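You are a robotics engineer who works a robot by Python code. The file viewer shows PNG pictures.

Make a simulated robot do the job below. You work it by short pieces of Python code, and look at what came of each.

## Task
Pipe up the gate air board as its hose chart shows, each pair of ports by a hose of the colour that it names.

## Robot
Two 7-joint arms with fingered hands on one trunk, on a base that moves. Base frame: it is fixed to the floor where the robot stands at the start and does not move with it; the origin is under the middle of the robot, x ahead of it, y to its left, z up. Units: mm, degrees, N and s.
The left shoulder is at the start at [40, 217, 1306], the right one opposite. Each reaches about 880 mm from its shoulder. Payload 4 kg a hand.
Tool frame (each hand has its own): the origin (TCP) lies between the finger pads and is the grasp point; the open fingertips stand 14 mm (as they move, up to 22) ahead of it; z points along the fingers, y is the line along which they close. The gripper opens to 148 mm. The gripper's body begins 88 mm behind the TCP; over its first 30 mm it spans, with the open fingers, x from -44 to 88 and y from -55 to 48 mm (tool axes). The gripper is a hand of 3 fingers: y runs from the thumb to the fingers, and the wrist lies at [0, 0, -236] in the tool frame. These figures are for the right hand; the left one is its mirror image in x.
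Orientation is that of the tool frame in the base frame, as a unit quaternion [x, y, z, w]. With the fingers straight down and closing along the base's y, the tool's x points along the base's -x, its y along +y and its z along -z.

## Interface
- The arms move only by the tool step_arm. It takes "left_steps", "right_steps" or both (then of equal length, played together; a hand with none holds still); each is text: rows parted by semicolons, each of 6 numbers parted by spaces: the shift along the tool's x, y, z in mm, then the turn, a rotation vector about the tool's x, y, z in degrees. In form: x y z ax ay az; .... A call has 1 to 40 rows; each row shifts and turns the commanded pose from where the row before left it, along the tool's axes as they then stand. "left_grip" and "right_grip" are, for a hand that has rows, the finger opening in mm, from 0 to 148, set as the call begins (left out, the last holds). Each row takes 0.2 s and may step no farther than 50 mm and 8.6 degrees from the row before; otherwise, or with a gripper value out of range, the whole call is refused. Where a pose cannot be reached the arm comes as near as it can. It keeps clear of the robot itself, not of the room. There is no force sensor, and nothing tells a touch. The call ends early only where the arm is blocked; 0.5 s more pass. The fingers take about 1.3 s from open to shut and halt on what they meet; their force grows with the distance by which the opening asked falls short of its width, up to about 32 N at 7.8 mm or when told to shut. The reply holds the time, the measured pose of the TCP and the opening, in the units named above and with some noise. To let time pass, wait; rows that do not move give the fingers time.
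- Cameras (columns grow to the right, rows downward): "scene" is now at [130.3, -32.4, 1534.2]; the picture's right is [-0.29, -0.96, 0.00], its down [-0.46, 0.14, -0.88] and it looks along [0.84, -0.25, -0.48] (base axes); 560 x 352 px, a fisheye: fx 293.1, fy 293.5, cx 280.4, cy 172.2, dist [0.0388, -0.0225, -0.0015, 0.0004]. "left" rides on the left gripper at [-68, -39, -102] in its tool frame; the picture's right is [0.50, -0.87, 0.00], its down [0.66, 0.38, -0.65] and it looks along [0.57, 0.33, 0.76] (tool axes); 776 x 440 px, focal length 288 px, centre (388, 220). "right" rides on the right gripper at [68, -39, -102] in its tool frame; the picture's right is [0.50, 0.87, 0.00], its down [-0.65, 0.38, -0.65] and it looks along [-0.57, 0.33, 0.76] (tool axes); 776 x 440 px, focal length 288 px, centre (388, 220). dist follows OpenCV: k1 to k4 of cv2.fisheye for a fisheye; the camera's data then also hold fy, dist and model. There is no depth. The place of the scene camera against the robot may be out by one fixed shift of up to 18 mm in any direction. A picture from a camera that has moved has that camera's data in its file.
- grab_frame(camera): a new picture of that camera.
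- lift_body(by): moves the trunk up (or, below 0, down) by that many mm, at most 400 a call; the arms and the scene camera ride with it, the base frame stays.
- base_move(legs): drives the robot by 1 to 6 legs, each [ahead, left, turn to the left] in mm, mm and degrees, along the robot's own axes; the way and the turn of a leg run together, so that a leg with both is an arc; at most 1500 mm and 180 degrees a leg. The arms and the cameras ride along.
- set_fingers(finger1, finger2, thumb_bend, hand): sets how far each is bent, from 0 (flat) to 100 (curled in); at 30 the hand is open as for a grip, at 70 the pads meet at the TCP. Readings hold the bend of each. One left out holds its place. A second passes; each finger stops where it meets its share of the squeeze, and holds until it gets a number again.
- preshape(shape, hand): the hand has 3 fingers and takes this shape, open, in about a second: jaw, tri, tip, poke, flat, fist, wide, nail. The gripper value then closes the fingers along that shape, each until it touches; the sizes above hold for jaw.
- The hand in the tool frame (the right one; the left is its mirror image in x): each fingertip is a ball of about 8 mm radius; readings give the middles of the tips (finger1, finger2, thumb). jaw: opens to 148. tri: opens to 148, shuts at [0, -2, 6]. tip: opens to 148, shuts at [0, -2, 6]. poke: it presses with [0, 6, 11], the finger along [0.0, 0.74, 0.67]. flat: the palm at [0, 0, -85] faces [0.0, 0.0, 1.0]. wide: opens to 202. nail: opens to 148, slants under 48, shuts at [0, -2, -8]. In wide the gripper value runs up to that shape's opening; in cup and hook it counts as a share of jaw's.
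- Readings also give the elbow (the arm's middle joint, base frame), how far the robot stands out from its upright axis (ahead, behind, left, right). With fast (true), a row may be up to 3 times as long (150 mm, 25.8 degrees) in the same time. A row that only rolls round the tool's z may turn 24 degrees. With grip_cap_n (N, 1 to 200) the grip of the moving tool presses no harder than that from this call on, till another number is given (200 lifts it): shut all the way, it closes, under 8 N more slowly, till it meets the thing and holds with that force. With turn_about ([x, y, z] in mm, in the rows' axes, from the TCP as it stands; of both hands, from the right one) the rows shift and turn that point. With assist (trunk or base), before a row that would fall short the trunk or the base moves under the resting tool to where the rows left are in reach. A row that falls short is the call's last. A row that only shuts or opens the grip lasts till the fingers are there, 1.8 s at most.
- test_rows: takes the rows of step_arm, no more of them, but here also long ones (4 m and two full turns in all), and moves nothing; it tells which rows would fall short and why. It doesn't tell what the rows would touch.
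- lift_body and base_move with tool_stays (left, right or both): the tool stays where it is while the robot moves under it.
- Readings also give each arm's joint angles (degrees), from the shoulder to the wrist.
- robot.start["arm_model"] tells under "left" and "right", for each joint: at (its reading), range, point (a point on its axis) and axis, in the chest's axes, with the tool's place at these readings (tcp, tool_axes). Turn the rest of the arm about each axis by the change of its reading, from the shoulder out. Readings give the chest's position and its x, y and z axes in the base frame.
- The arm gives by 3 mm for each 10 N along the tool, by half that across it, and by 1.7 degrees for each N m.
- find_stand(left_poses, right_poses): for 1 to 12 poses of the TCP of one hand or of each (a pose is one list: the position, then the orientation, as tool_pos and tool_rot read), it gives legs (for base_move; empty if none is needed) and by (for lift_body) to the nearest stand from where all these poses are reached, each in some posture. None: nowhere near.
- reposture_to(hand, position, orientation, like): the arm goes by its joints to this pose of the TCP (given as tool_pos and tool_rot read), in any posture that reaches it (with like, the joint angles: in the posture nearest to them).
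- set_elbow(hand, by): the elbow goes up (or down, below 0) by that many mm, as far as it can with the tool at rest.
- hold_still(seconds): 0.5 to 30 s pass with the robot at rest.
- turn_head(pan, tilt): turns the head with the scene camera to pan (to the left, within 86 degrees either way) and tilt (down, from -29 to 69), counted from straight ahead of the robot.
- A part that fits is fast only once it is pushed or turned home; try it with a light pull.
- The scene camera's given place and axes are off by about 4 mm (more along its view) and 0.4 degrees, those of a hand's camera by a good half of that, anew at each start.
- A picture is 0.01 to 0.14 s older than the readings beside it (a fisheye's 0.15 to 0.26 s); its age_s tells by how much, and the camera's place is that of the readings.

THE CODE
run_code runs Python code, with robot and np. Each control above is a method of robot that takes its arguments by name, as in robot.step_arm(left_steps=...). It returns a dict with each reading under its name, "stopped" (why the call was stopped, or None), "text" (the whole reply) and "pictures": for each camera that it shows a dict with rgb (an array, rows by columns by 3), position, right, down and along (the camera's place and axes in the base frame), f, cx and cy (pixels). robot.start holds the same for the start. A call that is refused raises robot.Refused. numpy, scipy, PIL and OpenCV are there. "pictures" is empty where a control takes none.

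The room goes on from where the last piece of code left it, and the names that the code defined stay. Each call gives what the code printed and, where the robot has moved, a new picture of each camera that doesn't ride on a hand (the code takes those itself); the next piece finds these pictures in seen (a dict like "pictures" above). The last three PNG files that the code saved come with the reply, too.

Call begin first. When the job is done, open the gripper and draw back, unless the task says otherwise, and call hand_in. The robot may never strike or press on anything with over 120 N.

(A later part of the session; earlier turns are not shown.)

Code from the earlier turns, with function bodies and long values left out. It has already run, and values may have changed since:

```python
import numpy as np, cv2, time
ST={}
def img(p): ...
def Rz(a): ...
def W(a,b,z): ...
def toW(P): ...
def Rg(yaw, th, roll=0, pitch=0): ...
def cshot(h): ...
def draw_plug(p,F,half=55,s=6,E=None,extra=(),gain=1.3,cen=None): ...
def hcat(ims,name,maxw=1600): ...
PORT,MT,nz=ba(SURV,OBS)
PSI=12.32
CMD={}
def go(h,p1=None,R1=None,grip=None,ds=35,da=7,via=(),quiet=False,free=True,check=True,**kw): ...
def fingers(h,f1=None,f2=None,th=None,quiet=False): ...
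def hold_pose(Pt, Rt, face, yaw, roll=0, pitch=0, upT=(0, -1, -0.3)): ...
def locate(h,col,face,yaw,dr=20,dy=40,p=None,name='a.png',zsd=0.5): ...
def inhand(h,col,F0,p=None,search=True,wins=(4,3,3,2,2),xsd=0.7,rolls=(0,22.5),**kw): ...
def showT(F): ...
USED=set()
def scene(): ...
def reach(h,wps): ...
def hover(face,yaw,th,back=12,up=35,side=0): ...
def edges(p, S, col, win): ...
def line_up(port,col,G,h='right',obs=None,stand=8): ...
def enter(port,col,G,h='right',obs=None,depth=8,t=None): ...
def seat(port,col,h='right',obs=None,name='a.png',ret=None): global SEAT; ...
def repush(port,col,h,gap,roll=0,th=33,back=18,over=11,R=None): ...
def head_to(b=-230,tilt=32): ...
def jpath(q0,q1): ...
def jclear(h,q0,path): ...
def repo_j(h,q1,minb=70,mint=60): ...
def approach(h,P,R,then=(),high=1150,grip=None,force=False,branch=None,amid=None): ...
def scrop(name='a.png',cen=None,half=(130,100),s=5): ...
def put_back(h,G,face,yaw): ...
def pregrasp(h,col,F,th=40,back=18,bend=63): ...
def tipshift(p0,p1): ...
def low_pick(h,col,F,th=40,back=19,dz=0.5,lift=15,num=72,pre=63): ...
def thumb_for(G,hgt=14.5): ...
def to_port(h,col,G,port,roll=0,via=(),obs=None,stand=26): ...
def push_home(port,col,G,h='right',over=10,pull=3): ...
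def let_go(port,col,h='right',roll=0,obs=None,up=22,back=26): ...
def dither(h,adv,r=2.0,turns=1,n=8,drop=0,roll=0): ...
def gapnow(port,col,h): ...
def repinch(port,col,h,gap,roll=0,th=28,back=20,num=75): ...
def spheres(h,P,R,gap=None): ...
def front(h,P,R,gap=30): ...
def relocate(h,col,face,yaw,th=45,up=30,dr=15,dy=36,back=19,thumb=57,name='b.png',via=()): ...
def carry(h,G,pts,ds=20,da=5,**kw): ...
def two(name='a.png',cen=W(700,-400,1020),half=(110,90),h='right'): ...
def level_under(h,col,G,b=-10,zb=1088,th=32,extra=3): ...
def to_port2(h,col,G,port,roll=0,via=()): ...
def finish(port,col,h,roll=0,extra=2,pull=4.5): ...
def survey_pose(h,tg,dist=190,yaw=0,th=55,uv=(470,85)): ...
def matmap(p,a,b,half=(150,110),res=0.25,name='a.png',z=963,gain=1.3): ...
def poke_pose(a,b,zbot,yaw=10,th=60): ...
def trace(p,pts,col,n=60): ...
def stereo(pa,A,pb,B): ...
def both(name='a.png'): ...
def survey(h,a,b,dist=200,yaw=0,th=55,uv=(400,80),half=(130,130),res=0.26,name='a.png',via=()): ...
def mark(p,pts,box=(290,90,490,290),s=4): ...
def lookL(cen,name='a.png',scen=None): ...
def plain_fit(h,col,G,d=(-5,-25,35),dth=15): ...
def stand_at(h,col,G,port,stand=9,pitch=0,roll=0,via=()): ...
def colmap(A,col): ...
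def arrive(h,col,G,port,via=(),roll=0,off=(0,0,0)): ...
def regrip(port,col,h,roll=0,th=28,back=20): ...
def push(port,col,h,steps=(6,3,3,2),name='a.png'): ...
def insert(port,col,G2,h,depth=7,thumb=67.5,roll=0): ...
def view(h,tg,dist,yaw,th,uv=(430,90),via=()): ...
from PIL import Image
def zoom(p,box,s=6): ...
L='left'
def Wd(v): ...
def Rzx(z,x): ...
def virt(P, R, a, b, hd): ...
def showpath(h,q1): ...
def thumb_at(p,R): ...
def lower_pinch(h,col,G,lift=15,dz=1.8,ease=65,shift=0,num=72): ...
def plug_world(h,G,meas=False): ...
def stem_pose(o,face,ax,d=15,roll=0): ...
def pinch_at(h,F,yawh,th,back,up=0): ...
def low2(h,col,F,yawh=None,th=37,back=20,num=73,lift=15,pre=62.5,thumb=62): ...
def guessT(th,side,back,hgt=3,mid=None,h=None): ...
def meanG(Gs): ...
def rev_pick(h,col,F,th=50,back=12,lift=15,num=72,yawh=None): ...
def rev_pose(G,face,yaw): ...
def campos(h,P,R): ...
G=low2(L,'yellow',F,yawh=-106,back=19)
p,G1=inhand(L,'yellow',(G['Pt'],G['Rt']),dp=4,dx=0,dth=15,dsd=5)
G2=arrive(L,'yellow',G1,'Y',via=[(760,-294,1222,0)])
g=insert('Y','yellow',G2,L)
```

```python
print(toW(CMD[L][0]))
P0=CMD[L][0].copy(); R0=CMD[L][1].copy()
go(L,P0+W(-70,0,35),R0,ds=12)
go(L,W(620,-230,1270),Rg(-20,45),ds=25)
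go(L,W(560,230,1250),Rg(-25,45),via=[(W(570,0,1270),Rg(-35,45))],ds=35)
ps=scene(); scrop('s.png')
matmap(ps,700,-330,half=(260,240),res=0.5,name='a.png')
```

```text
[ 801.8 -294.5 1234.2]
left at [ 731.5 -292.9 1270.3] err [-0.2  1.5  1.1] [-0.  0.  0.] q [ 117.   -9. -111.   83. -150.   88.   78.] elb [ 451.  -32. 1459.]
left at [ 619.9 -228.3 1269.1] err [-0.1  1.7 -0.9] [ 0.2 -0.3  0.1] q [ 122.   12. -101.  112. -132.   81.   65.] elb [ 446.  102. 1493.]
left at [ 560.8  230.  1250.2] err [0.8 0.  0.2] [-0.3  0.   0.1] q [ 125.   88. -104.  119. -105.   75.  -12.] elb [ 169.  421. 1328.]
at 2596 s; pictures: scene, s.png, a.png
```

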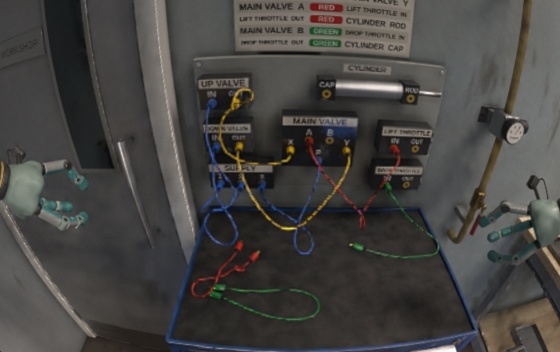

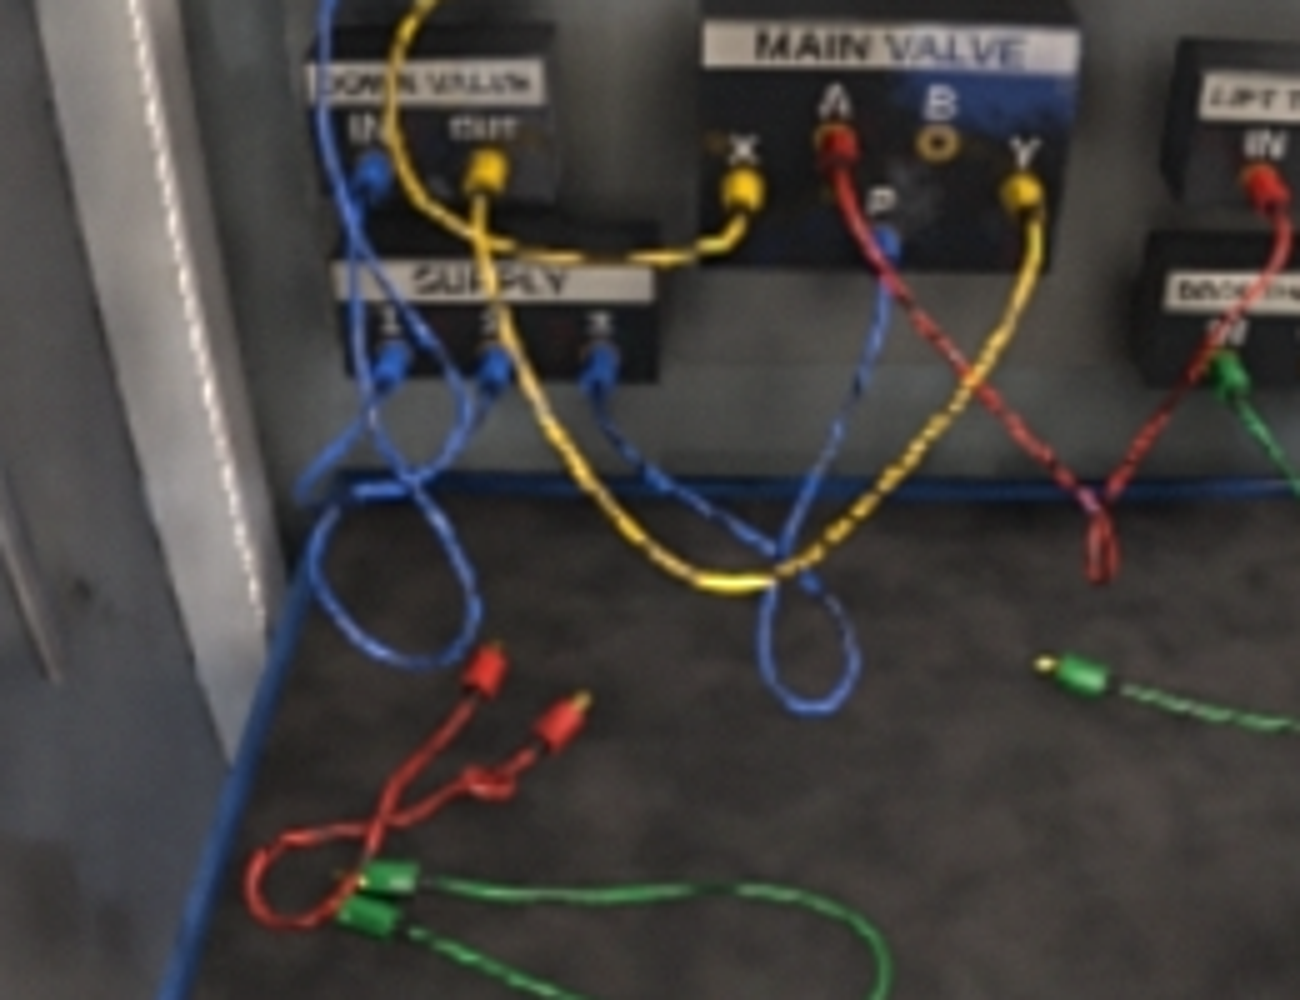

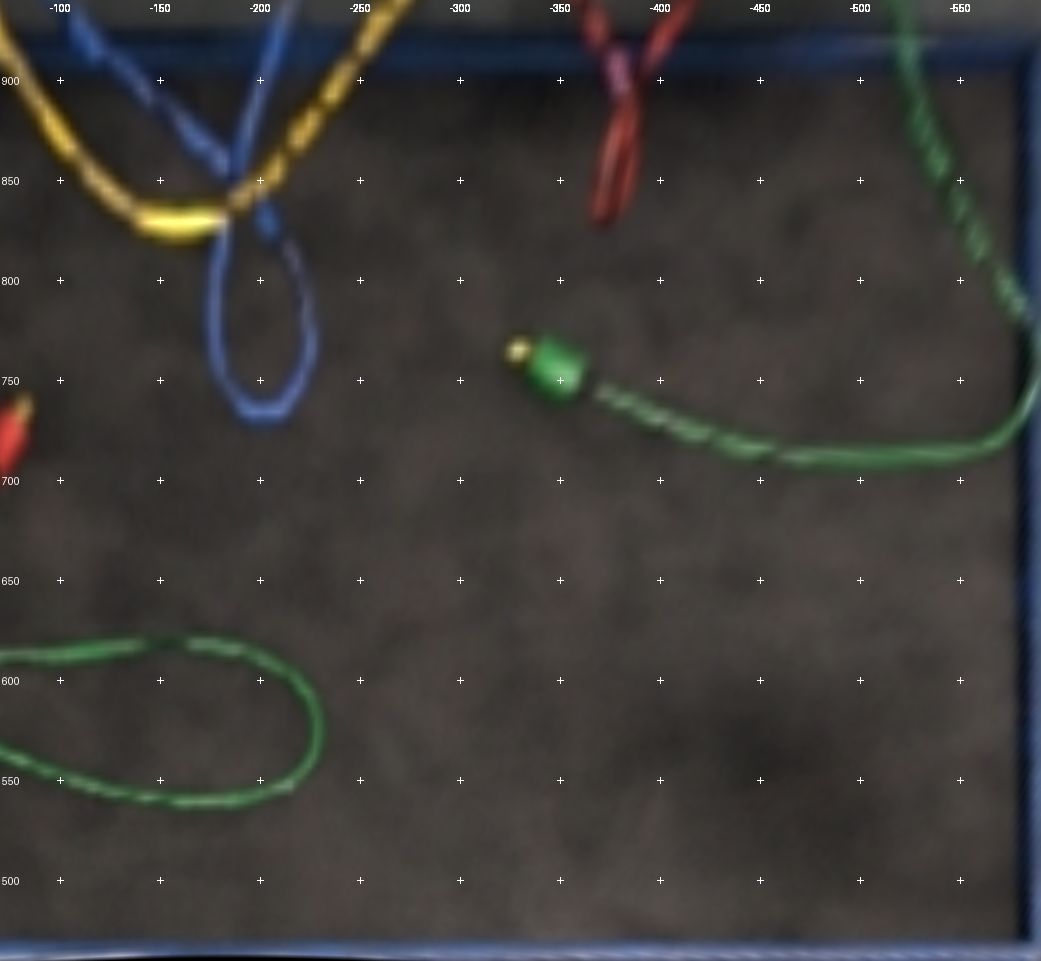

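```python
fingers('right',58,58,57,quiet=True)
go('right',W(600,-480,1090),Rg(40,35),ds=25)
pa=cshot('right'); img(pa).save('r.png')
ps=scene(); scrop('s.png',cen=(385,215),half=(90,70),s=7)
```

```text
right at [ 599.8 -480.3 1090.2] err [-0.2 -0.3  0.2] [-0.2  0.2  0.2] q [  98.   82. -116.  116.  -92.   22.  -18.] elb [ 216. -738. 1309.]
Traceback (most recent call last):
  File "code360", line 4, in <module>
    ps=scene(); scrop('s.png',cen=(385,215),half=(90,70),s=7)
                ~~~~~^^^^^^^^^^^^^^^^^^^^^^^^^^^^^^^^^^^^^^^^
  File "code75", line 3, in scrop
    p=scene(); c=proj(p,W(760,-120,1080) if cen is None else cen).astype(int)
                 ~~~~^^^^^^^^^^^^^^^^^^^^^^^^^^^^^^^^^^^^^^^^^^^^
ValueError: operands could not be broadcast together with shapes (2,) (3,)
at 2599 s; pictures: scene, r.png
```

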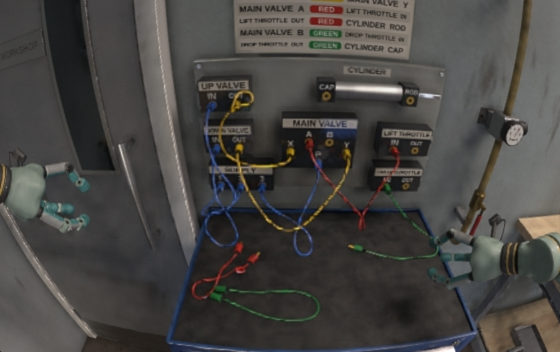

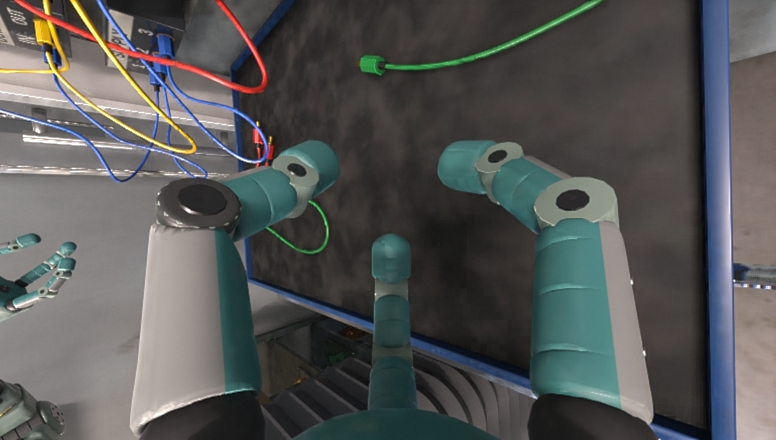

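```python
print(reach('right',[(W(590,-490,1140),Rg(0,35))]))
go('right',W(590,-490,1140),Rg(0,35),ds=25)
pa=cshot('right'); img(pa).save('r.png')
ps=scene(); zoom(ps,(320,150,460,280),7).save('s.png')
```

```text
right hand would fall short: row 3 (row 3: joint 5 at its end (1 is at the shoulder); short by 12.0 mm and 9.0 degrees; another posture of the arm reaches the last pose; with assist the robot looks for a place from which the rows are in reach)
right fingertips at the last pose, as now bent (base frame): [[682.0, -380.0, 1124.0], [671.0, -325.0, 1124.0], [704.0, -347.0, 1165.0]]
Traceback (most recent call last):
  File "code361", line 2, in <module>
    go('right',W(590,-490,1140),Rg(0,35),ds=25)
    ~~^^^^^^^^^^^^^^^^^^^^^^^^^^^^^^^^^^^^^^^^^
Halt: right hand would fall short: row 5, 6 (row 5: joint 5 at its end (1 is at the shoulder); short by 3.0 mm and 2.0 degrees; another posture of the arm reaches the last pose; with assist the robot looks for a place from which the rows are in reach)
right fingertips at the last pose, as now bent (base frame): [[682.0, -380.0, 1124.0], [671.0, -325.0, 1124.0], [704.0, -347.0, 1165.0]]
at 2599 s; pictures: scene
```

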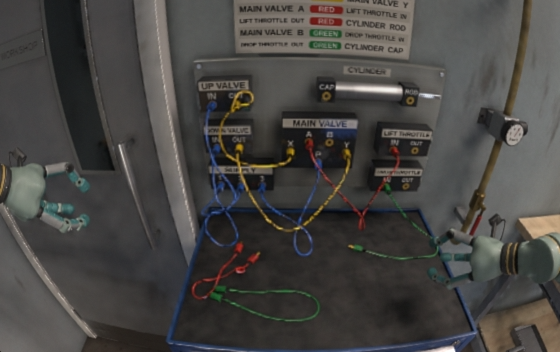

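```python
for yw,th in ((12,38),(18,35),(10,45)):
    print(yw,th,reach('right',[(W(600,-500,1150),Rg(yw,th))])[:90])
Fg=dict(P=W(757,-337,968),R=Rz(PSI+68),yaw=68)
Gg=guessT(37,0,19,h='right'); print(Gg)
```

```text
12 38 every row is in reach
right fingertips at the last pose, as now bent (base frame): [[699.0
18 35 every row is in reach
right fingertips at the last pose, as now bent (base frame): [[703.0
10 45 every row is in reach
right fingertips at the last pose, as now bent (base frame): [[697.0
(array([-0.2,  7. , 22.9]), array([[ 0. , -1. ,  0. ],
       [-0.6, -0. , -0.8],
       [ 0.8,  0. , -0.6]]))
at 2599 s; pictures: scene
```

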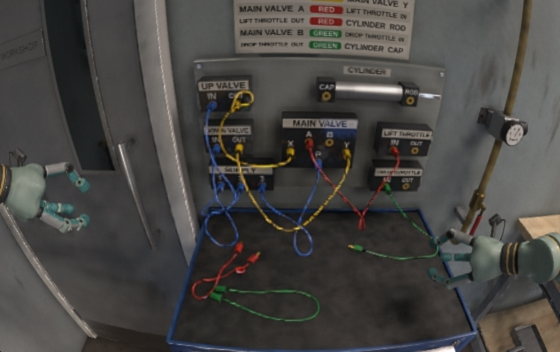

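```python
go('right',W(600,-500,1150),Rg(12,38),ds=25)
pa=cshot('right'); img(pa).save('r.png')
ps=scene(); zoom(ps,(320,150,460,280),7).save('s.png')
```

```text
right at [ 600.7 -498.  1150.6] err [0.7 2.  0.6] [ 0.1 -0.1 -0.1] q [ 102.   81. -106.  133. -149.   57.   42.] elb [ 218. -734. 1320.]
at 2601 s; pictures: scene, r.png, s.png
```

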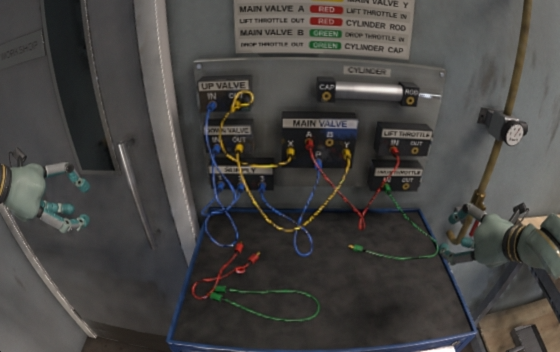

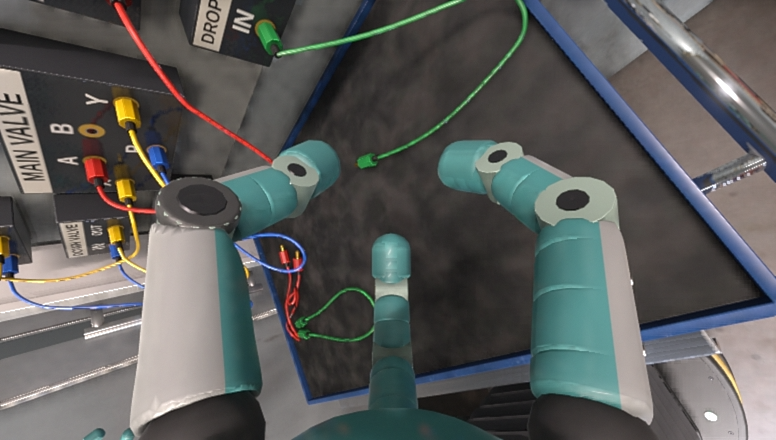

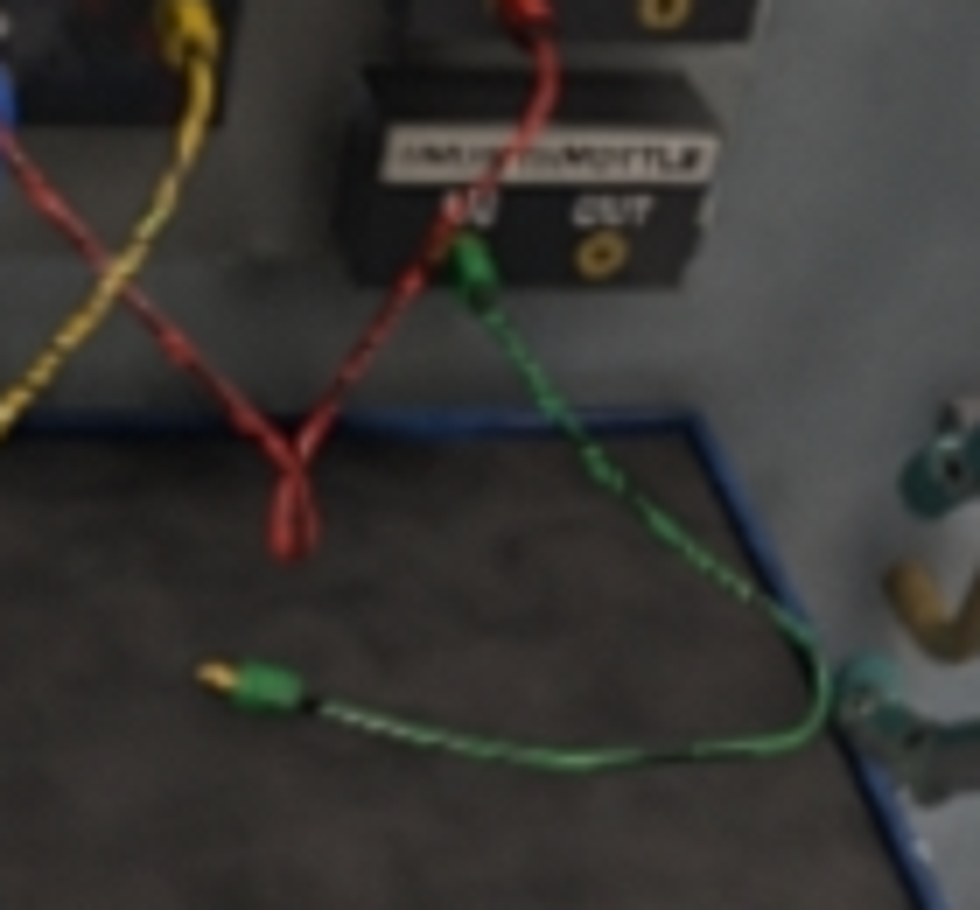

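```python
def curve_tri(pa,ptsA,pb,ptsB):
    # for each pixel of curve A find the best crossing with the polyline B
    B=np.array(ptsB,float); Bs=np.concatenate([np.linspace(B[i],B[i+1],30) for i in range(len(B)-1)])
    out=[]
    for A in ptsA:
        best=None
        for b in Bs:
            r=stereo(pa,A,pb,b)
            X,d=r[0],r[1]
            if best is None or d<best[1]: best=(X,d,b)
        out.append(best); print(A,toW(best[0]),round(float(best[1]),1),best[2])
    return out
print(stereo(pa,(268,38),ps,(387.5,187.5)))
sB=[(320+x/7,150+y/7) for x,y in [(490,310),(550,405),(610,480),(680,545),(750,598),(810,640),(822,690),(800,738),(700,750),(570,762),(430,738),(330,712)]]
_=curve_tri(pa,[(281,53),(330,44),(380,31),(420,17),(460,2),(521,5),(522,30),(490,77),(440,125),(385,156)],ps,sB)
```

```text
Traceback (most recent call last):
  File "code364", line 13, in <module>
    print(stereo(pa,(268,38),ps,(387.5,187.5)))
          ~~~~~~^^^^^^^^^^^^^^^^^^^^^^^^^^^^^^
  File "code149", line 5, in stereo
    B=trace(pb,B,None,200); out=[]
  File "code149", line 2, in trace
    pts=np.array(pts,float); s=np.r_[0,np.cumsum(np.linalg.norm(np.diff(pts,axis=0),axis=1))]; t=np.linspace(0,s[-1],n)
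                                                 ~~~~~~~~~~~~~~^^^^^^^^^^^^^^^^^^^^^^^^^^^^
numpy.exceptions.AxisError: axis 1 is out of bounds for array of dimension 1
at 2601 s; pictures: none, as the robot has not moved
```

```python
sB=[(320+x/7,150+y/7) for x,y in [(490,310),(550,405),(610,480),(680,545),(750,598),(810,640),(822,690),(800,738),(700,750),(570,762),(430,738),(330,712)]]
r=stereo(pa,[(281,53),(330,44),(380,31),(420,17),(460,2)],ps,sB[:7]); print(r)
r=stereo(pa,[(521,5),(522,30),(490,77),(440,125),(385,156)],ps,sB[6:]); print(r)
```

```text
[[ 812.  -422.  1103.1    0. ]
 [ 804.7 -450.7 1067.1    0.2]
 [ 796.7 -484.5 1031.9    0.1]
 [ 787.8 -515.  1008.8    0. ]
 [ 776.2 -545.4  990.8    0.1]]
[[ 840.8 -576.6  814.8    0.1]
 [ 721.  -566.8  971.3    0.1]
 [ 716.6 -524.5  960.     0. ]
 [ 719.3 -455.5  957.3    0.1]
 [ 740.8 -371.9  964.     0. ]]
at 2601 s; pictures: none, as the robot has not moved
```

```python
P,R=hover(W(757,-337,968),55,38,19,22,side=-8)
print(toW(P),campos('right',P,R))
go('right',P,R,via=[(W(620,-490,1080),Rg(45,38)),(W(680,-420,1020),Rg(55,38))],ds=20,da=6)
F=locate('right','green',W(757,-337,968),68,dr=15,dy=24,name=None)
hcat([img(F['pic']).resize((1100,624),Image.BICUBIC),draw_plug(F['pic'],F,60,4,F['E'][0])],'a.png')
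ps=scene(); zoom(ps,(320,150,460,280),7).save('s.png')
```

```text
[ 754.  -355.2 1002.8] [ 777.4 -440.4 1096.3]
right at [ 754.2 -354.4 1002.9] err [0.1 0.9 0.1] [-0.  -0.3  0.2] q [  78.   45. -100.   74.  -56.   31.  -65.] elb [ 405. -616. 1252.]
score 1.50 face [ 756.9 -333.1  967.9] yaw 65.5 pitch -0.0 n 84 25 med 0.11 inl 0.99 sd [0.1 0.1 0.2 1.3 0.4 0.2]
at 2605 s; pictures: scene, a.png, s.png
```

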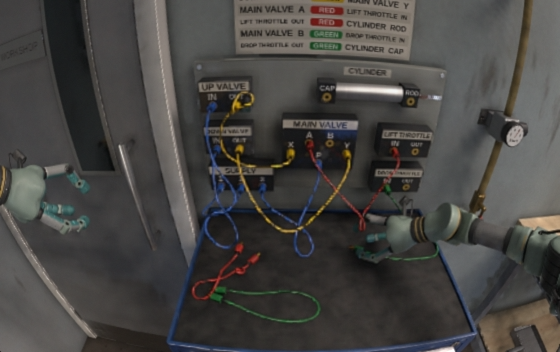

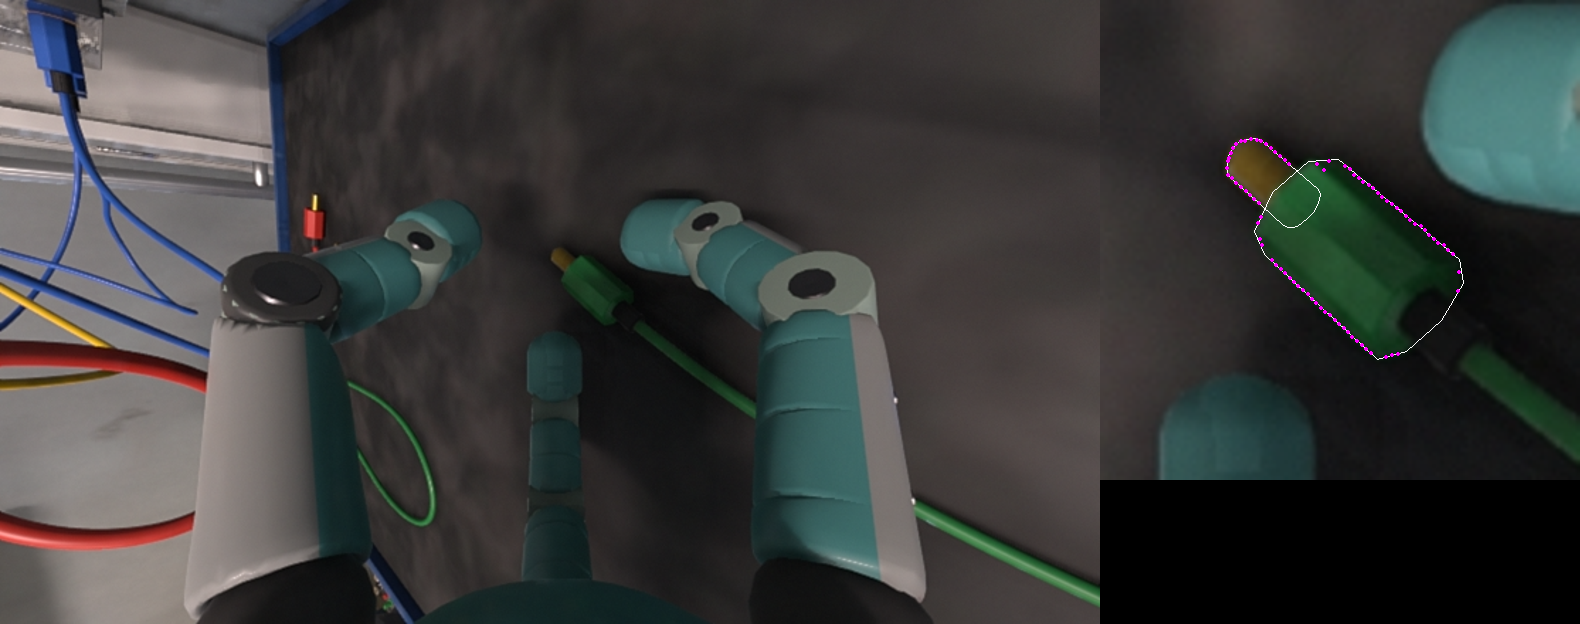

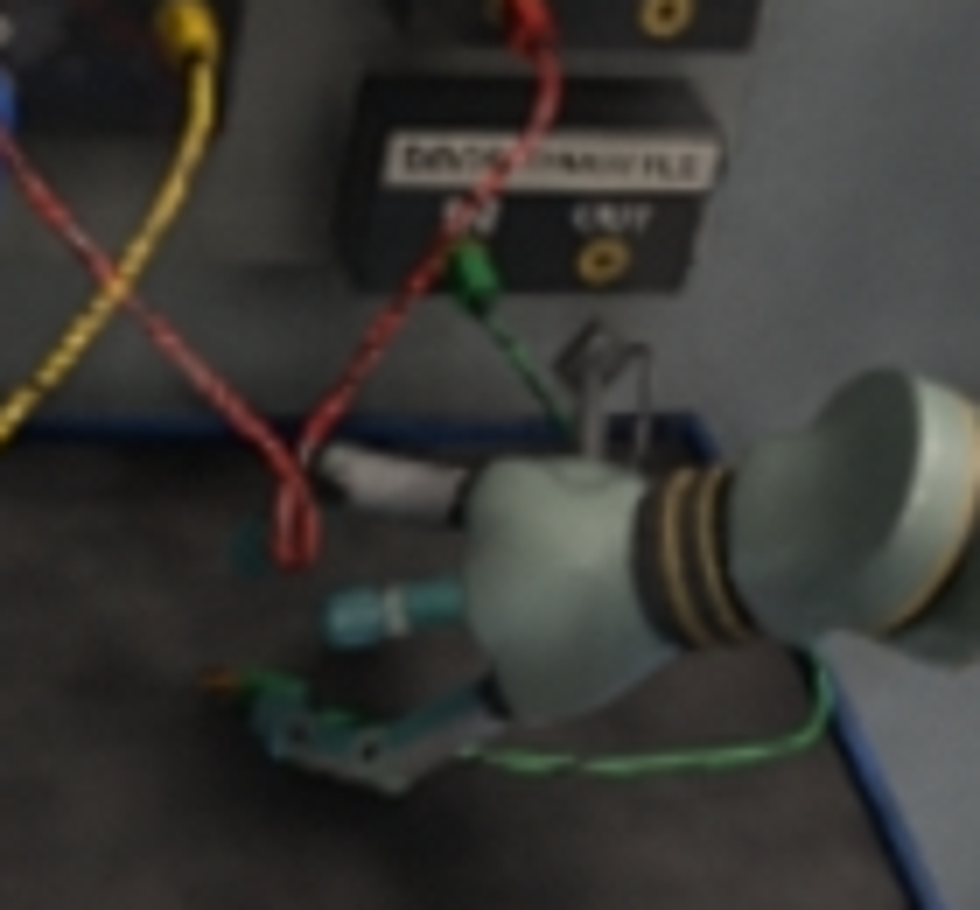

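```python
G=low2('right','green',F,yawh=57,back=19)
ps=scene(); zoom(ps,(320,150,460,280),7).save('s.png')
```

```text
score 1.54 face [ 757.2 -334.7  968. ] yaw 65.6 pitch -0.1 n 61 25 med 0.12 inl 0.98 sd [0.1 0.1 0.2 1.8 0.4 0.2]
score 1.53 face [ 756.7 -334.5  967.7] yaw 65.3 pitch -0.4 n 73 25 med 0.15 inl 0.97 sd [0.1 0.1 0.2 1.1 0.3 0.3]
right at [ 749.  -350.6  981.2] err [-0.2  0.4  0.3] [-0.4 -0.3 -0.2] q [ 74.  45. -97.  73. -55.  32. -71.] elb [ 404. -614. 1224.]
right bend [67.0, 67.0, 56.0] tips [[13.5, 2.8, 6.4], [-13.0, 2.1, 7.5], [-1.3, -33.8, 6.0]]
   in tool: face [-1.4 -7.5 22.3] tip [ -2.4 -15.9  33.5] theta 36.6 side -4.1 pinch [-18.9  -0.3   1. ] n 40 15 med 0.11 sd [0.1 0.4 0.4 1.6 0.6 0.4]
[[13.5, 2.8, 6.4], [-13.1, 2.9, 6.6], [-0.1, -23.1, 6.3]]
at 2617 s; pictures: scene, b.png, s.png
```

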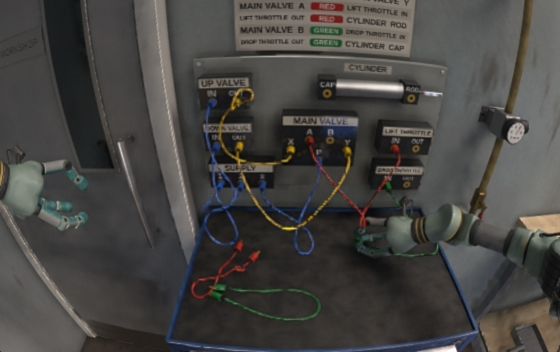

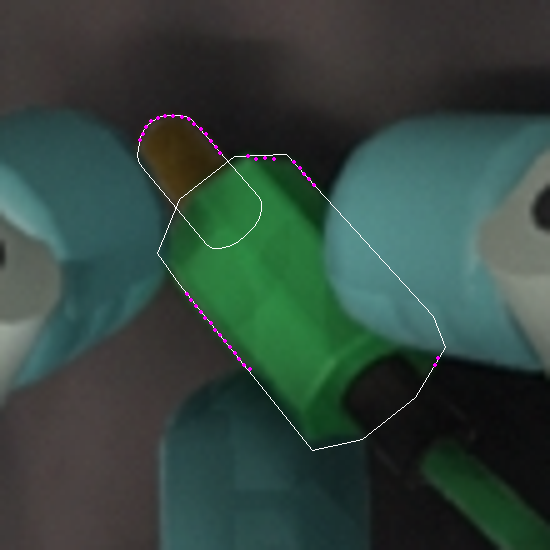

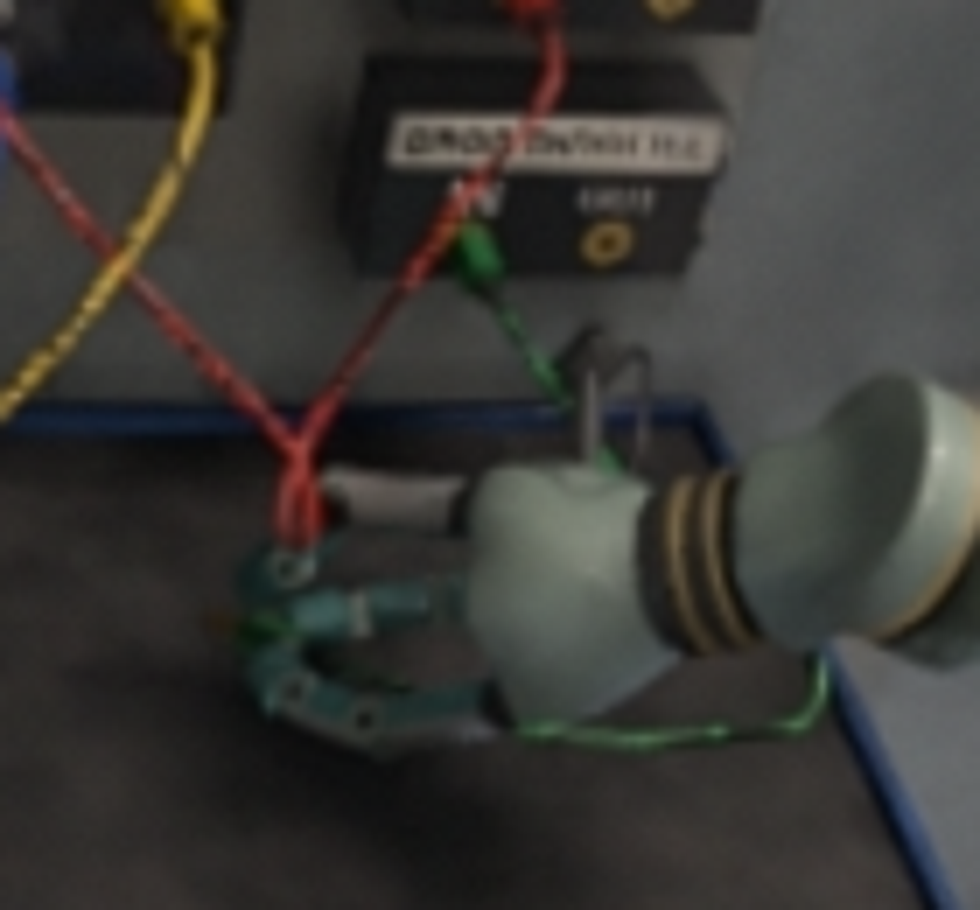

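```python
h='right'
fingers(h,th=63.5,quiet=True)
pts=[(700,-350,995,62),(635,-350,1030,55),(600,-330,1120,40)]
pts2=[(610,-285,1225,15),(690,-255,1260,0)]
wps=[hold_pose(G['Pt'],G['Rt'],W(*p[:3]),p[3]) for p in pts+pts2]+[hold_pose(G['Pt'],G['Rt'],PORT['B']+W(-40,0,0),0),hold_pose(G['Pt'],G['Rt'],PORT['B']+W(10,0,0),0)]
print(reach(h,wps)[:300])
carry(h,G,pts,ds=14,da=4)
p,G1=inhand(h,'green',(G['Pt'],G['Rt']),dp=4,dx=0,dth=15,dsd=5); showT(G1); print(ST['right_fingertips'])
img(p).save('r.png'); ps=scene(); zoom(ps,(280,130,480,300),5).save('s.png')
```

```text
every row is in reach
right fingertips at the last pose, as now bent (base frame): [[876.0, -79.0, 1232.0], [872.0, -54.0, 1231.0], [887.0, -64.0, 1251.0]]
right at [ 582.5 -344.6 1127. ] err [-0.1 -0.5 -0.2] [-0.1  0.1  0.1] q [  89.   68.  -97.  137. -152.   52.   39.] elb [ 301. -702. 1301.]
   in tool: face [-1.2 -7.8 21.9] tip [ -2.1 -16.4  32.9] theta 38.1 side -3.6 pinch [-18.7  -0.3   1.1] n 38 14 med 0.13 sd [0.1 0.4 0.4 1.6 0.7 0.4]
[[13.5, 2.8, 6.4], [-13.1, 2.9, 6.6], [0.1, -21.3, 6.9]]
at 2623 s; pictures: scene, r.png, s.png
```

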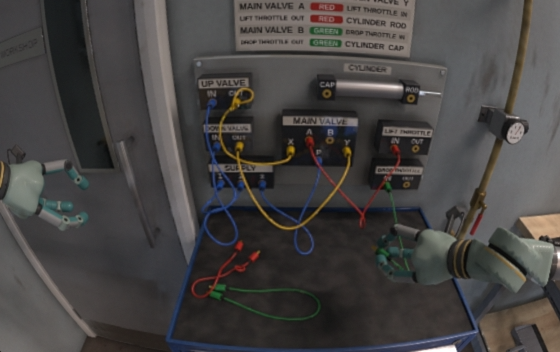

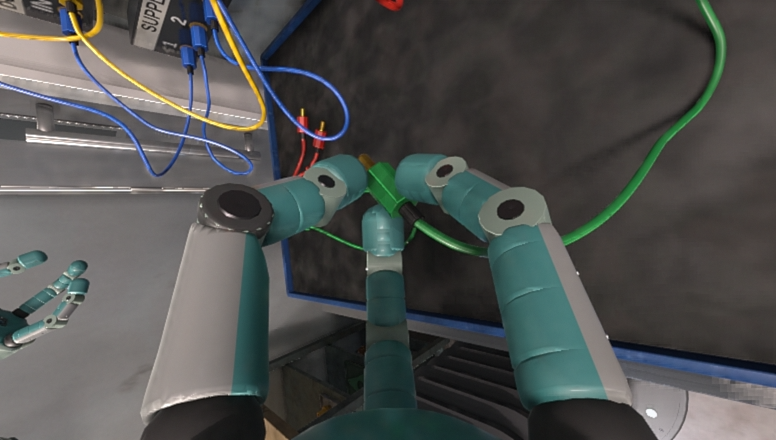

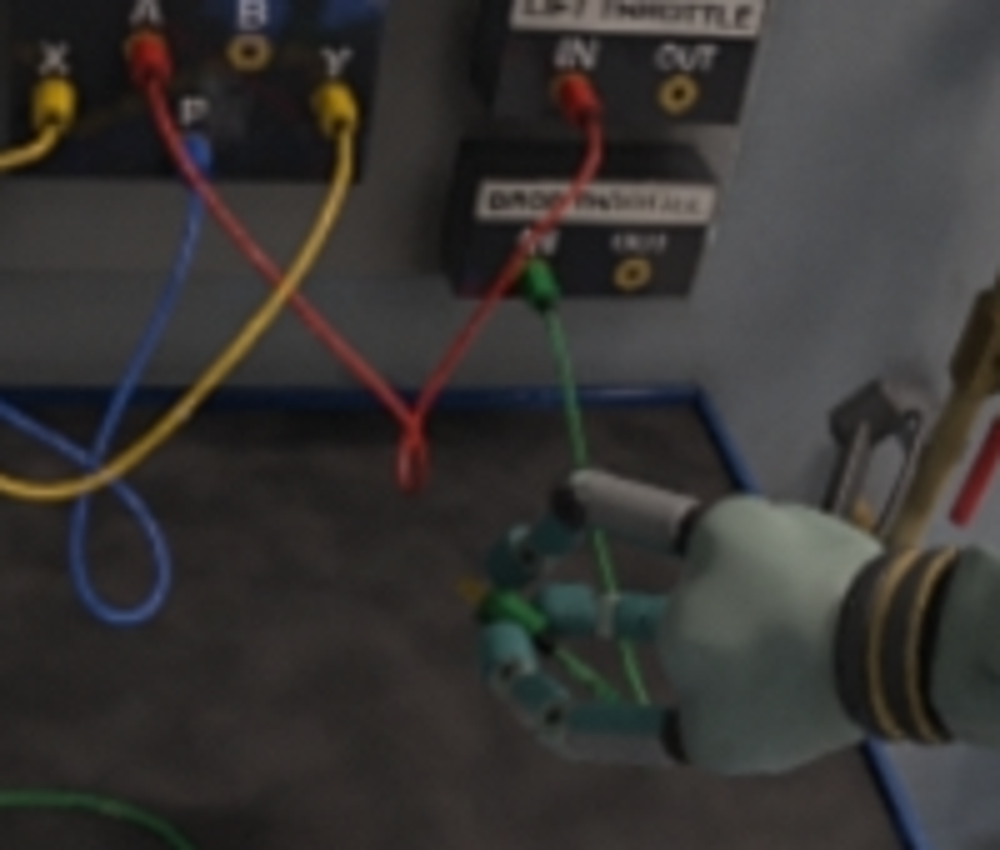

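```python
G2=arrive(h,'green',G1,'B',via=[(610,-285,1225,15),(690,-255,1262,0),(770,-252,1250,0)])
p=cshot(h); img(p).save('r.png')
```

```text
right at [ 785.2 -249.4 1239. ] err [-1.3  1.9  1.1] [-0.1 -0.   0.3] q [ 106.   22. -100.   93. -153.   89.   55.] elb [ 470. -488. 1400.]
   in tool: face [-0.9 -8.5 22. ] tip [ -1.6 -17.1  33.1] theta 37.9 side -3.1 pinch [-19.3  -0.1   0.6] n 39 13 med 0.13 sd [0.3 0.3 0.4 1.2 0.7 0.5]
[[13.5, 2.8, 6.4], [-13.1, 2.9, 6.6], [0.1, -21.3, 6.9]]
!! check
at 2629 s; pictures: scene, a.png, r.png
```

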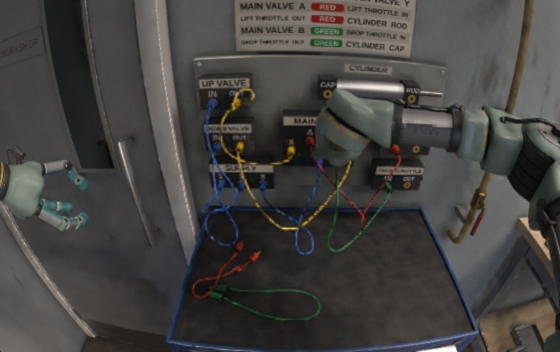

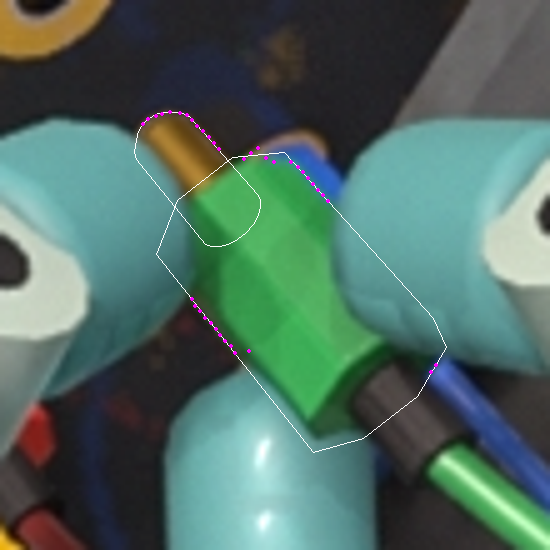

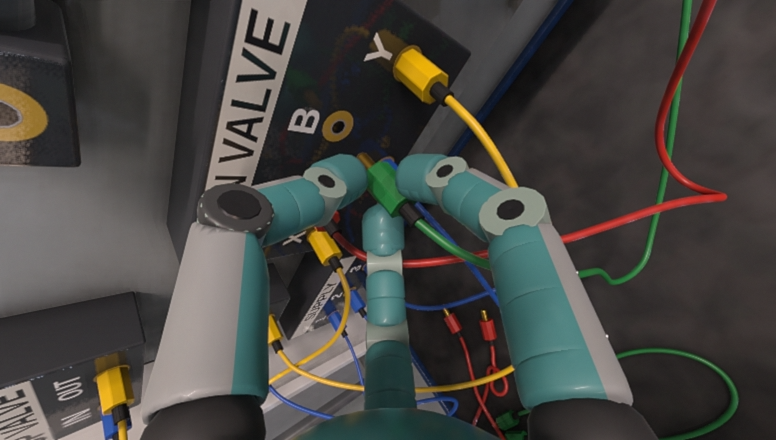

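```python
G2=stand_at(h,'green',G1,'B',9,pitch=0)
hcat(G2['ims'],'a.png')
p=cshot(h); img(p).save('r.png')
```

```text
right at [ 803.9 -250.5 1237.2] err [ 0.4  0.8 -0.7] [-0.1  0.1 -0.2] q [ 105.   21.  -99.   88. -152.   87.   54.] elb [ 474. -479. 1394.]
   rings [('B', 9.82, 39)] cam fix [0.4 0.1 0.4]
   tip-port [-8.2  1.3 -0.3] yaw -0.1 pitch 0.0
   rings [('B', 9.76, 38)] cam fix [-0.2  0.5  0. ]
   tip-port [-8.  -0.3 -0.3] yaw -0.1 pitch -0.0
at 2632 s; pictures: scene, a.png, r.png
```

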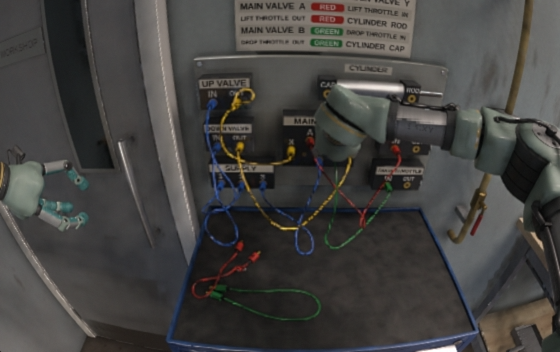

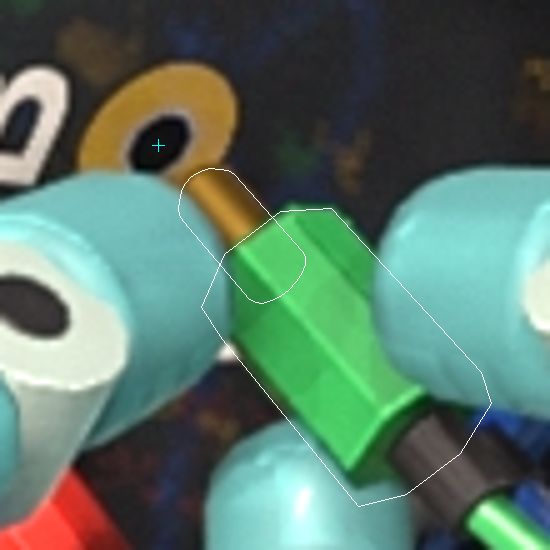

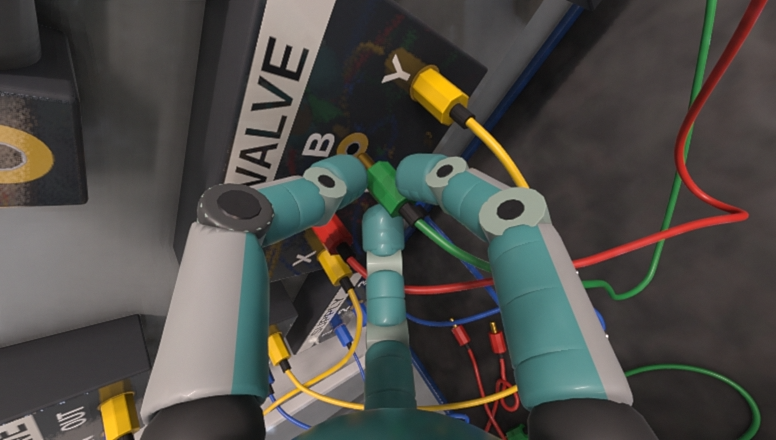

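```python
fingers(h,th=60.5,quiet=True)
p,G3=inhand(h,'green',(G1['Pt'],G1['Rt']),dp=3,dx=0,dth=10,dsd=5); showT(G3); print(ST['right_fingertips'])
draw_plug(p,G3,55,5,G3['E'][0],gain=1.3).save('a.png')
fingers(h,th=63.5,quiet=True)
```

```text
in tool: face [-1.4 -7.6 22.8] tip [ -2.6 -16.1  33.9] theta 37.2 side -4.6 pinch [-19.4  -0.1   1.5] n 38 10 med 0.13 sd [0.4 0.5 0.7 2.1 2.  1.3]
[[13.5, 2.8, 6.4], [-13.1, 2.9, 6.6], [0.5, -26.6, 5.8]]
at 2634 s; pictures: scene, a.png
```

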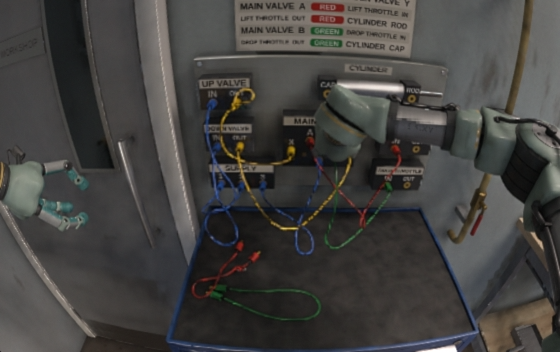

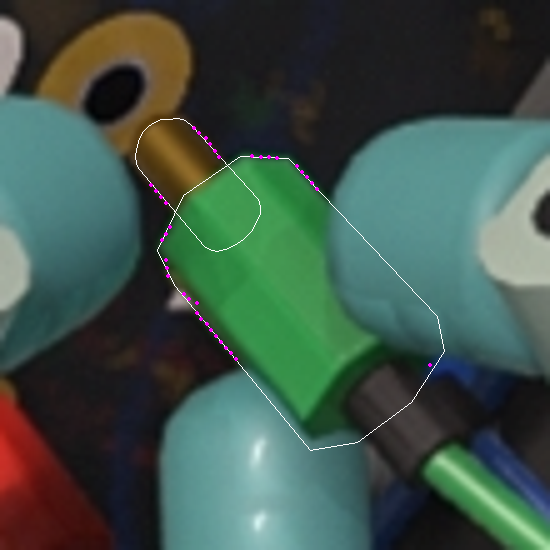

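```python
Gm=meanG([G1,G3]) if True else None
G2=stand_at(h,'green',Gm,'B',9,pitch=0)
g=insert('B','green',G2,h); print(g,USED)
```

```text
right at [ 802.6 -249.9 1237.6] err [-0.5  1.2 -0.5] [ 0.1 -0.1 -0.1] q [ 105.   21.  -99.   89. -154.   88.   54.] elb [ 475. -479. 1392.]
   rings [('B', 9.79, 38)] cam fix [0.3 0.2 0.4]
   tip-port [-7.9  0.8 -0. ] yaw -0.0 pitch 0.1
right at [ 816.1 -250.4 1239.3] err [-1.8  1.3  1.3] [ 0.   0.  -0.2] q [ 104.   20.  -99.   85. -152.   86.   53.] elb [ 479. -470. 1390.]
   rings [] cam fix [0. 0. 0.]
   tip-port [ 3.4  1.  -0.1] yaw -0.1 pitch -0.1
right bend [66.0, 67.0, 67.0] tips [[12.6, 4.1, 7.3], [-13.1, 2.9, 6.6], [0.1, -12.7, 6.2]]
  seat B right [-6.3  0.2  0. ] coarse 5.0 n 16 med 0.07 []
     yield [-3.7  0.3  1.6] [[13.5, 5.1, 6.8], [-12.2, 3.7, 7.6], [0.1, -12.7, 6.2]]
  seat B right [-7.   0.1 -0. ] coarse 6.0 n 18 med 0.18 []
     yield [-3.1  2.2  1.2] [[13.5, 5.1, 6.8], [-12.2, 3.7, 7.6], [0.1, -12.7, 6.2]]
  seat B right [-5.  -0.  -0.1] coarse 4.0 n 18 med 0.18 []
     yield [-5.9  1.3  1.8] [[14.6, 6.1, 6.6], [-11.1, 5.0, 6.8], [0.1, -12.7, 6.2]]
gap 5.009658999082582
  seat B right [-4.8 -0.2 -0.3] coarse 2.0 n 62 med 0.08 ['CAP']
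     yield [0.5 1.2 0.5] [[21.3, 11.9, 6.1], [-21.2, 11.4, 5.9], [0.1, -19.5, 5.6]]
free gap 4.7956531081095015
right bend [67.0, 68.0, 62.0] tips [[13.8, 5.4, 5.8], [-11.8, 2.5, 5.7], [-0.4, -23.1, 5.6]]
  seat B right [-3.9  0.4  0.2] coarse 0.0 n 22 med 0.09 []
     yield [-4.1  0.6  0.4] [[13.8, 7.3, 6.8], [-11.4, 4.9, 5.0], [-0.4, -11.2, 5.7]]
  seat B right [-1.7  0.4  0.2] coarse 0.0 n 20 med 0.26 []
     yield [-3.5  0.8  0.6] [[15.1, 6.8, 6.4], [-11.4, 4.9, 5.0], [-0.4, -11.2, 5.7]]
  seat B right [0.6 0.  0.5] coarse 0.0 n 22 med 0.23 []
     yield [-5.1  0.6 -0.2] [[15.1, 6.8, 6.4], [-10.7, 6.2, 5.2], [-0.4, -11.2, 5.7]]
gap -0.5882587478443464
  push yield [-6.5  0.7 -0.2]
  seat B right [ 0.  -0.5 -0.5] coarse 1.0 n 20 med 0.22 []
     yield [ 2.1 -0.4 -0.8] [[14.4, 5.4, 6.2], [-11.0, 3.9, 4.6], [-0.2, -11.4, 5.2]]
  gap under pull -0.008893705331560106
  seat B right [-0.1  0.4 -0. ] coarse 0.0 n 59 med 0.11 ['CAP']
-0.5882587478443464 {'RIN', 'S3', 'UIN', 'A', 'P', 'B', 'DOUT', 'S2', 'DIN', 'X', 'S1', 'Y', 'UOUT', 'LIN'}
at 2685 s; pictures: scene, b.png, c.png, a.png
```

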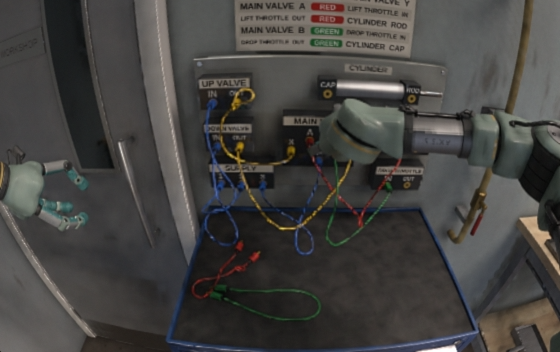

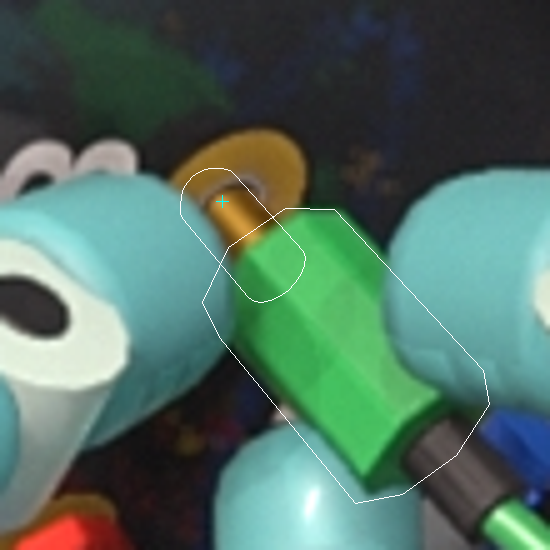

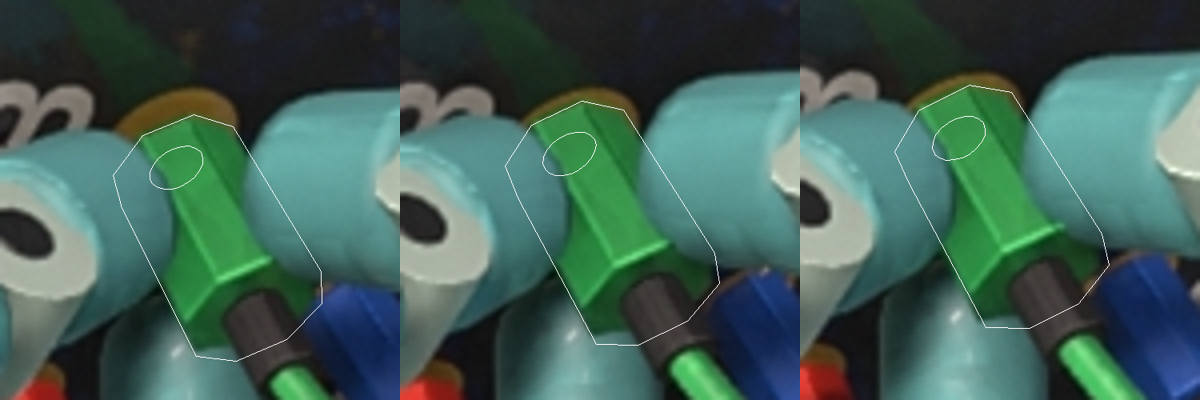

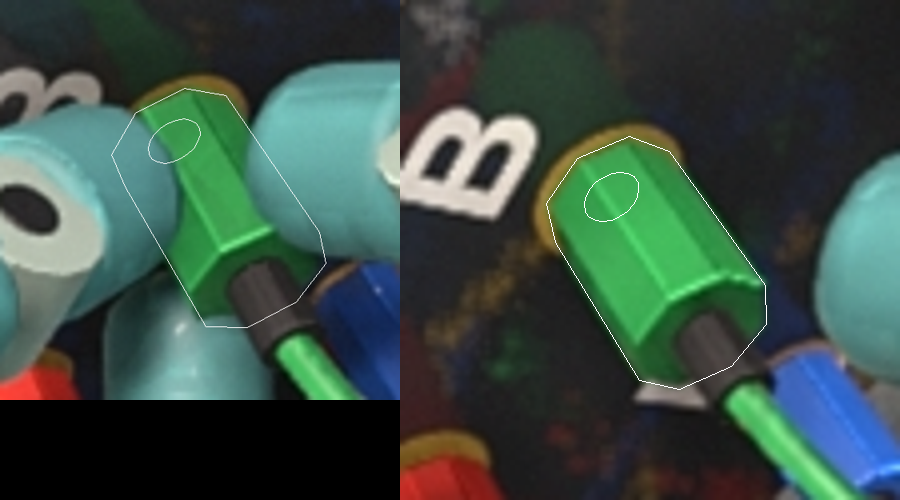

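```python
P0=CMD[h][0].copy(); R0=CMD[h][1].copy()
go(h,P0+W(-70,0,35),R0,ds=12)
go(h,W(630,-320,1280),Rg(25,42),ds=25)
go(h,W(560,-560,1190),Rg(55,42),ds=35)
ps=scene(); scrop('s.png',cen=W(740,-220,1060),half=(150,115),s=4)
matmap(ps,680,-90,half=(190,200),res=0.4,name='a.png')
```

```text
right at [ 730.4 -250.7 1295.1] err [-0.4  0.5 -0.3] [-0.  -0.1  0.1] q [ 115.   28. -104.  112. -160.   92.   66.] elb [ 439. -518. 1442.]
right at [ 629.1 -320.5 1278.7] err [-0.9 -0.5 -1.3] [-0.1 -0.1  0.3] q [ 118.   53.  -97.  125. -126.   72.   36.] elb [ 353. -650. 1414.]
right at [ 559.1 -560.7 1189.6] err [-0.9 -0.7 -0.4] [ 0.3 -0.2 -0.1] q [104.  88. -97. 101. -74.  72. -68.] elb [ 181. -740. 1314.]
at 2691 s; pictures: scene, s.png, a.png
```

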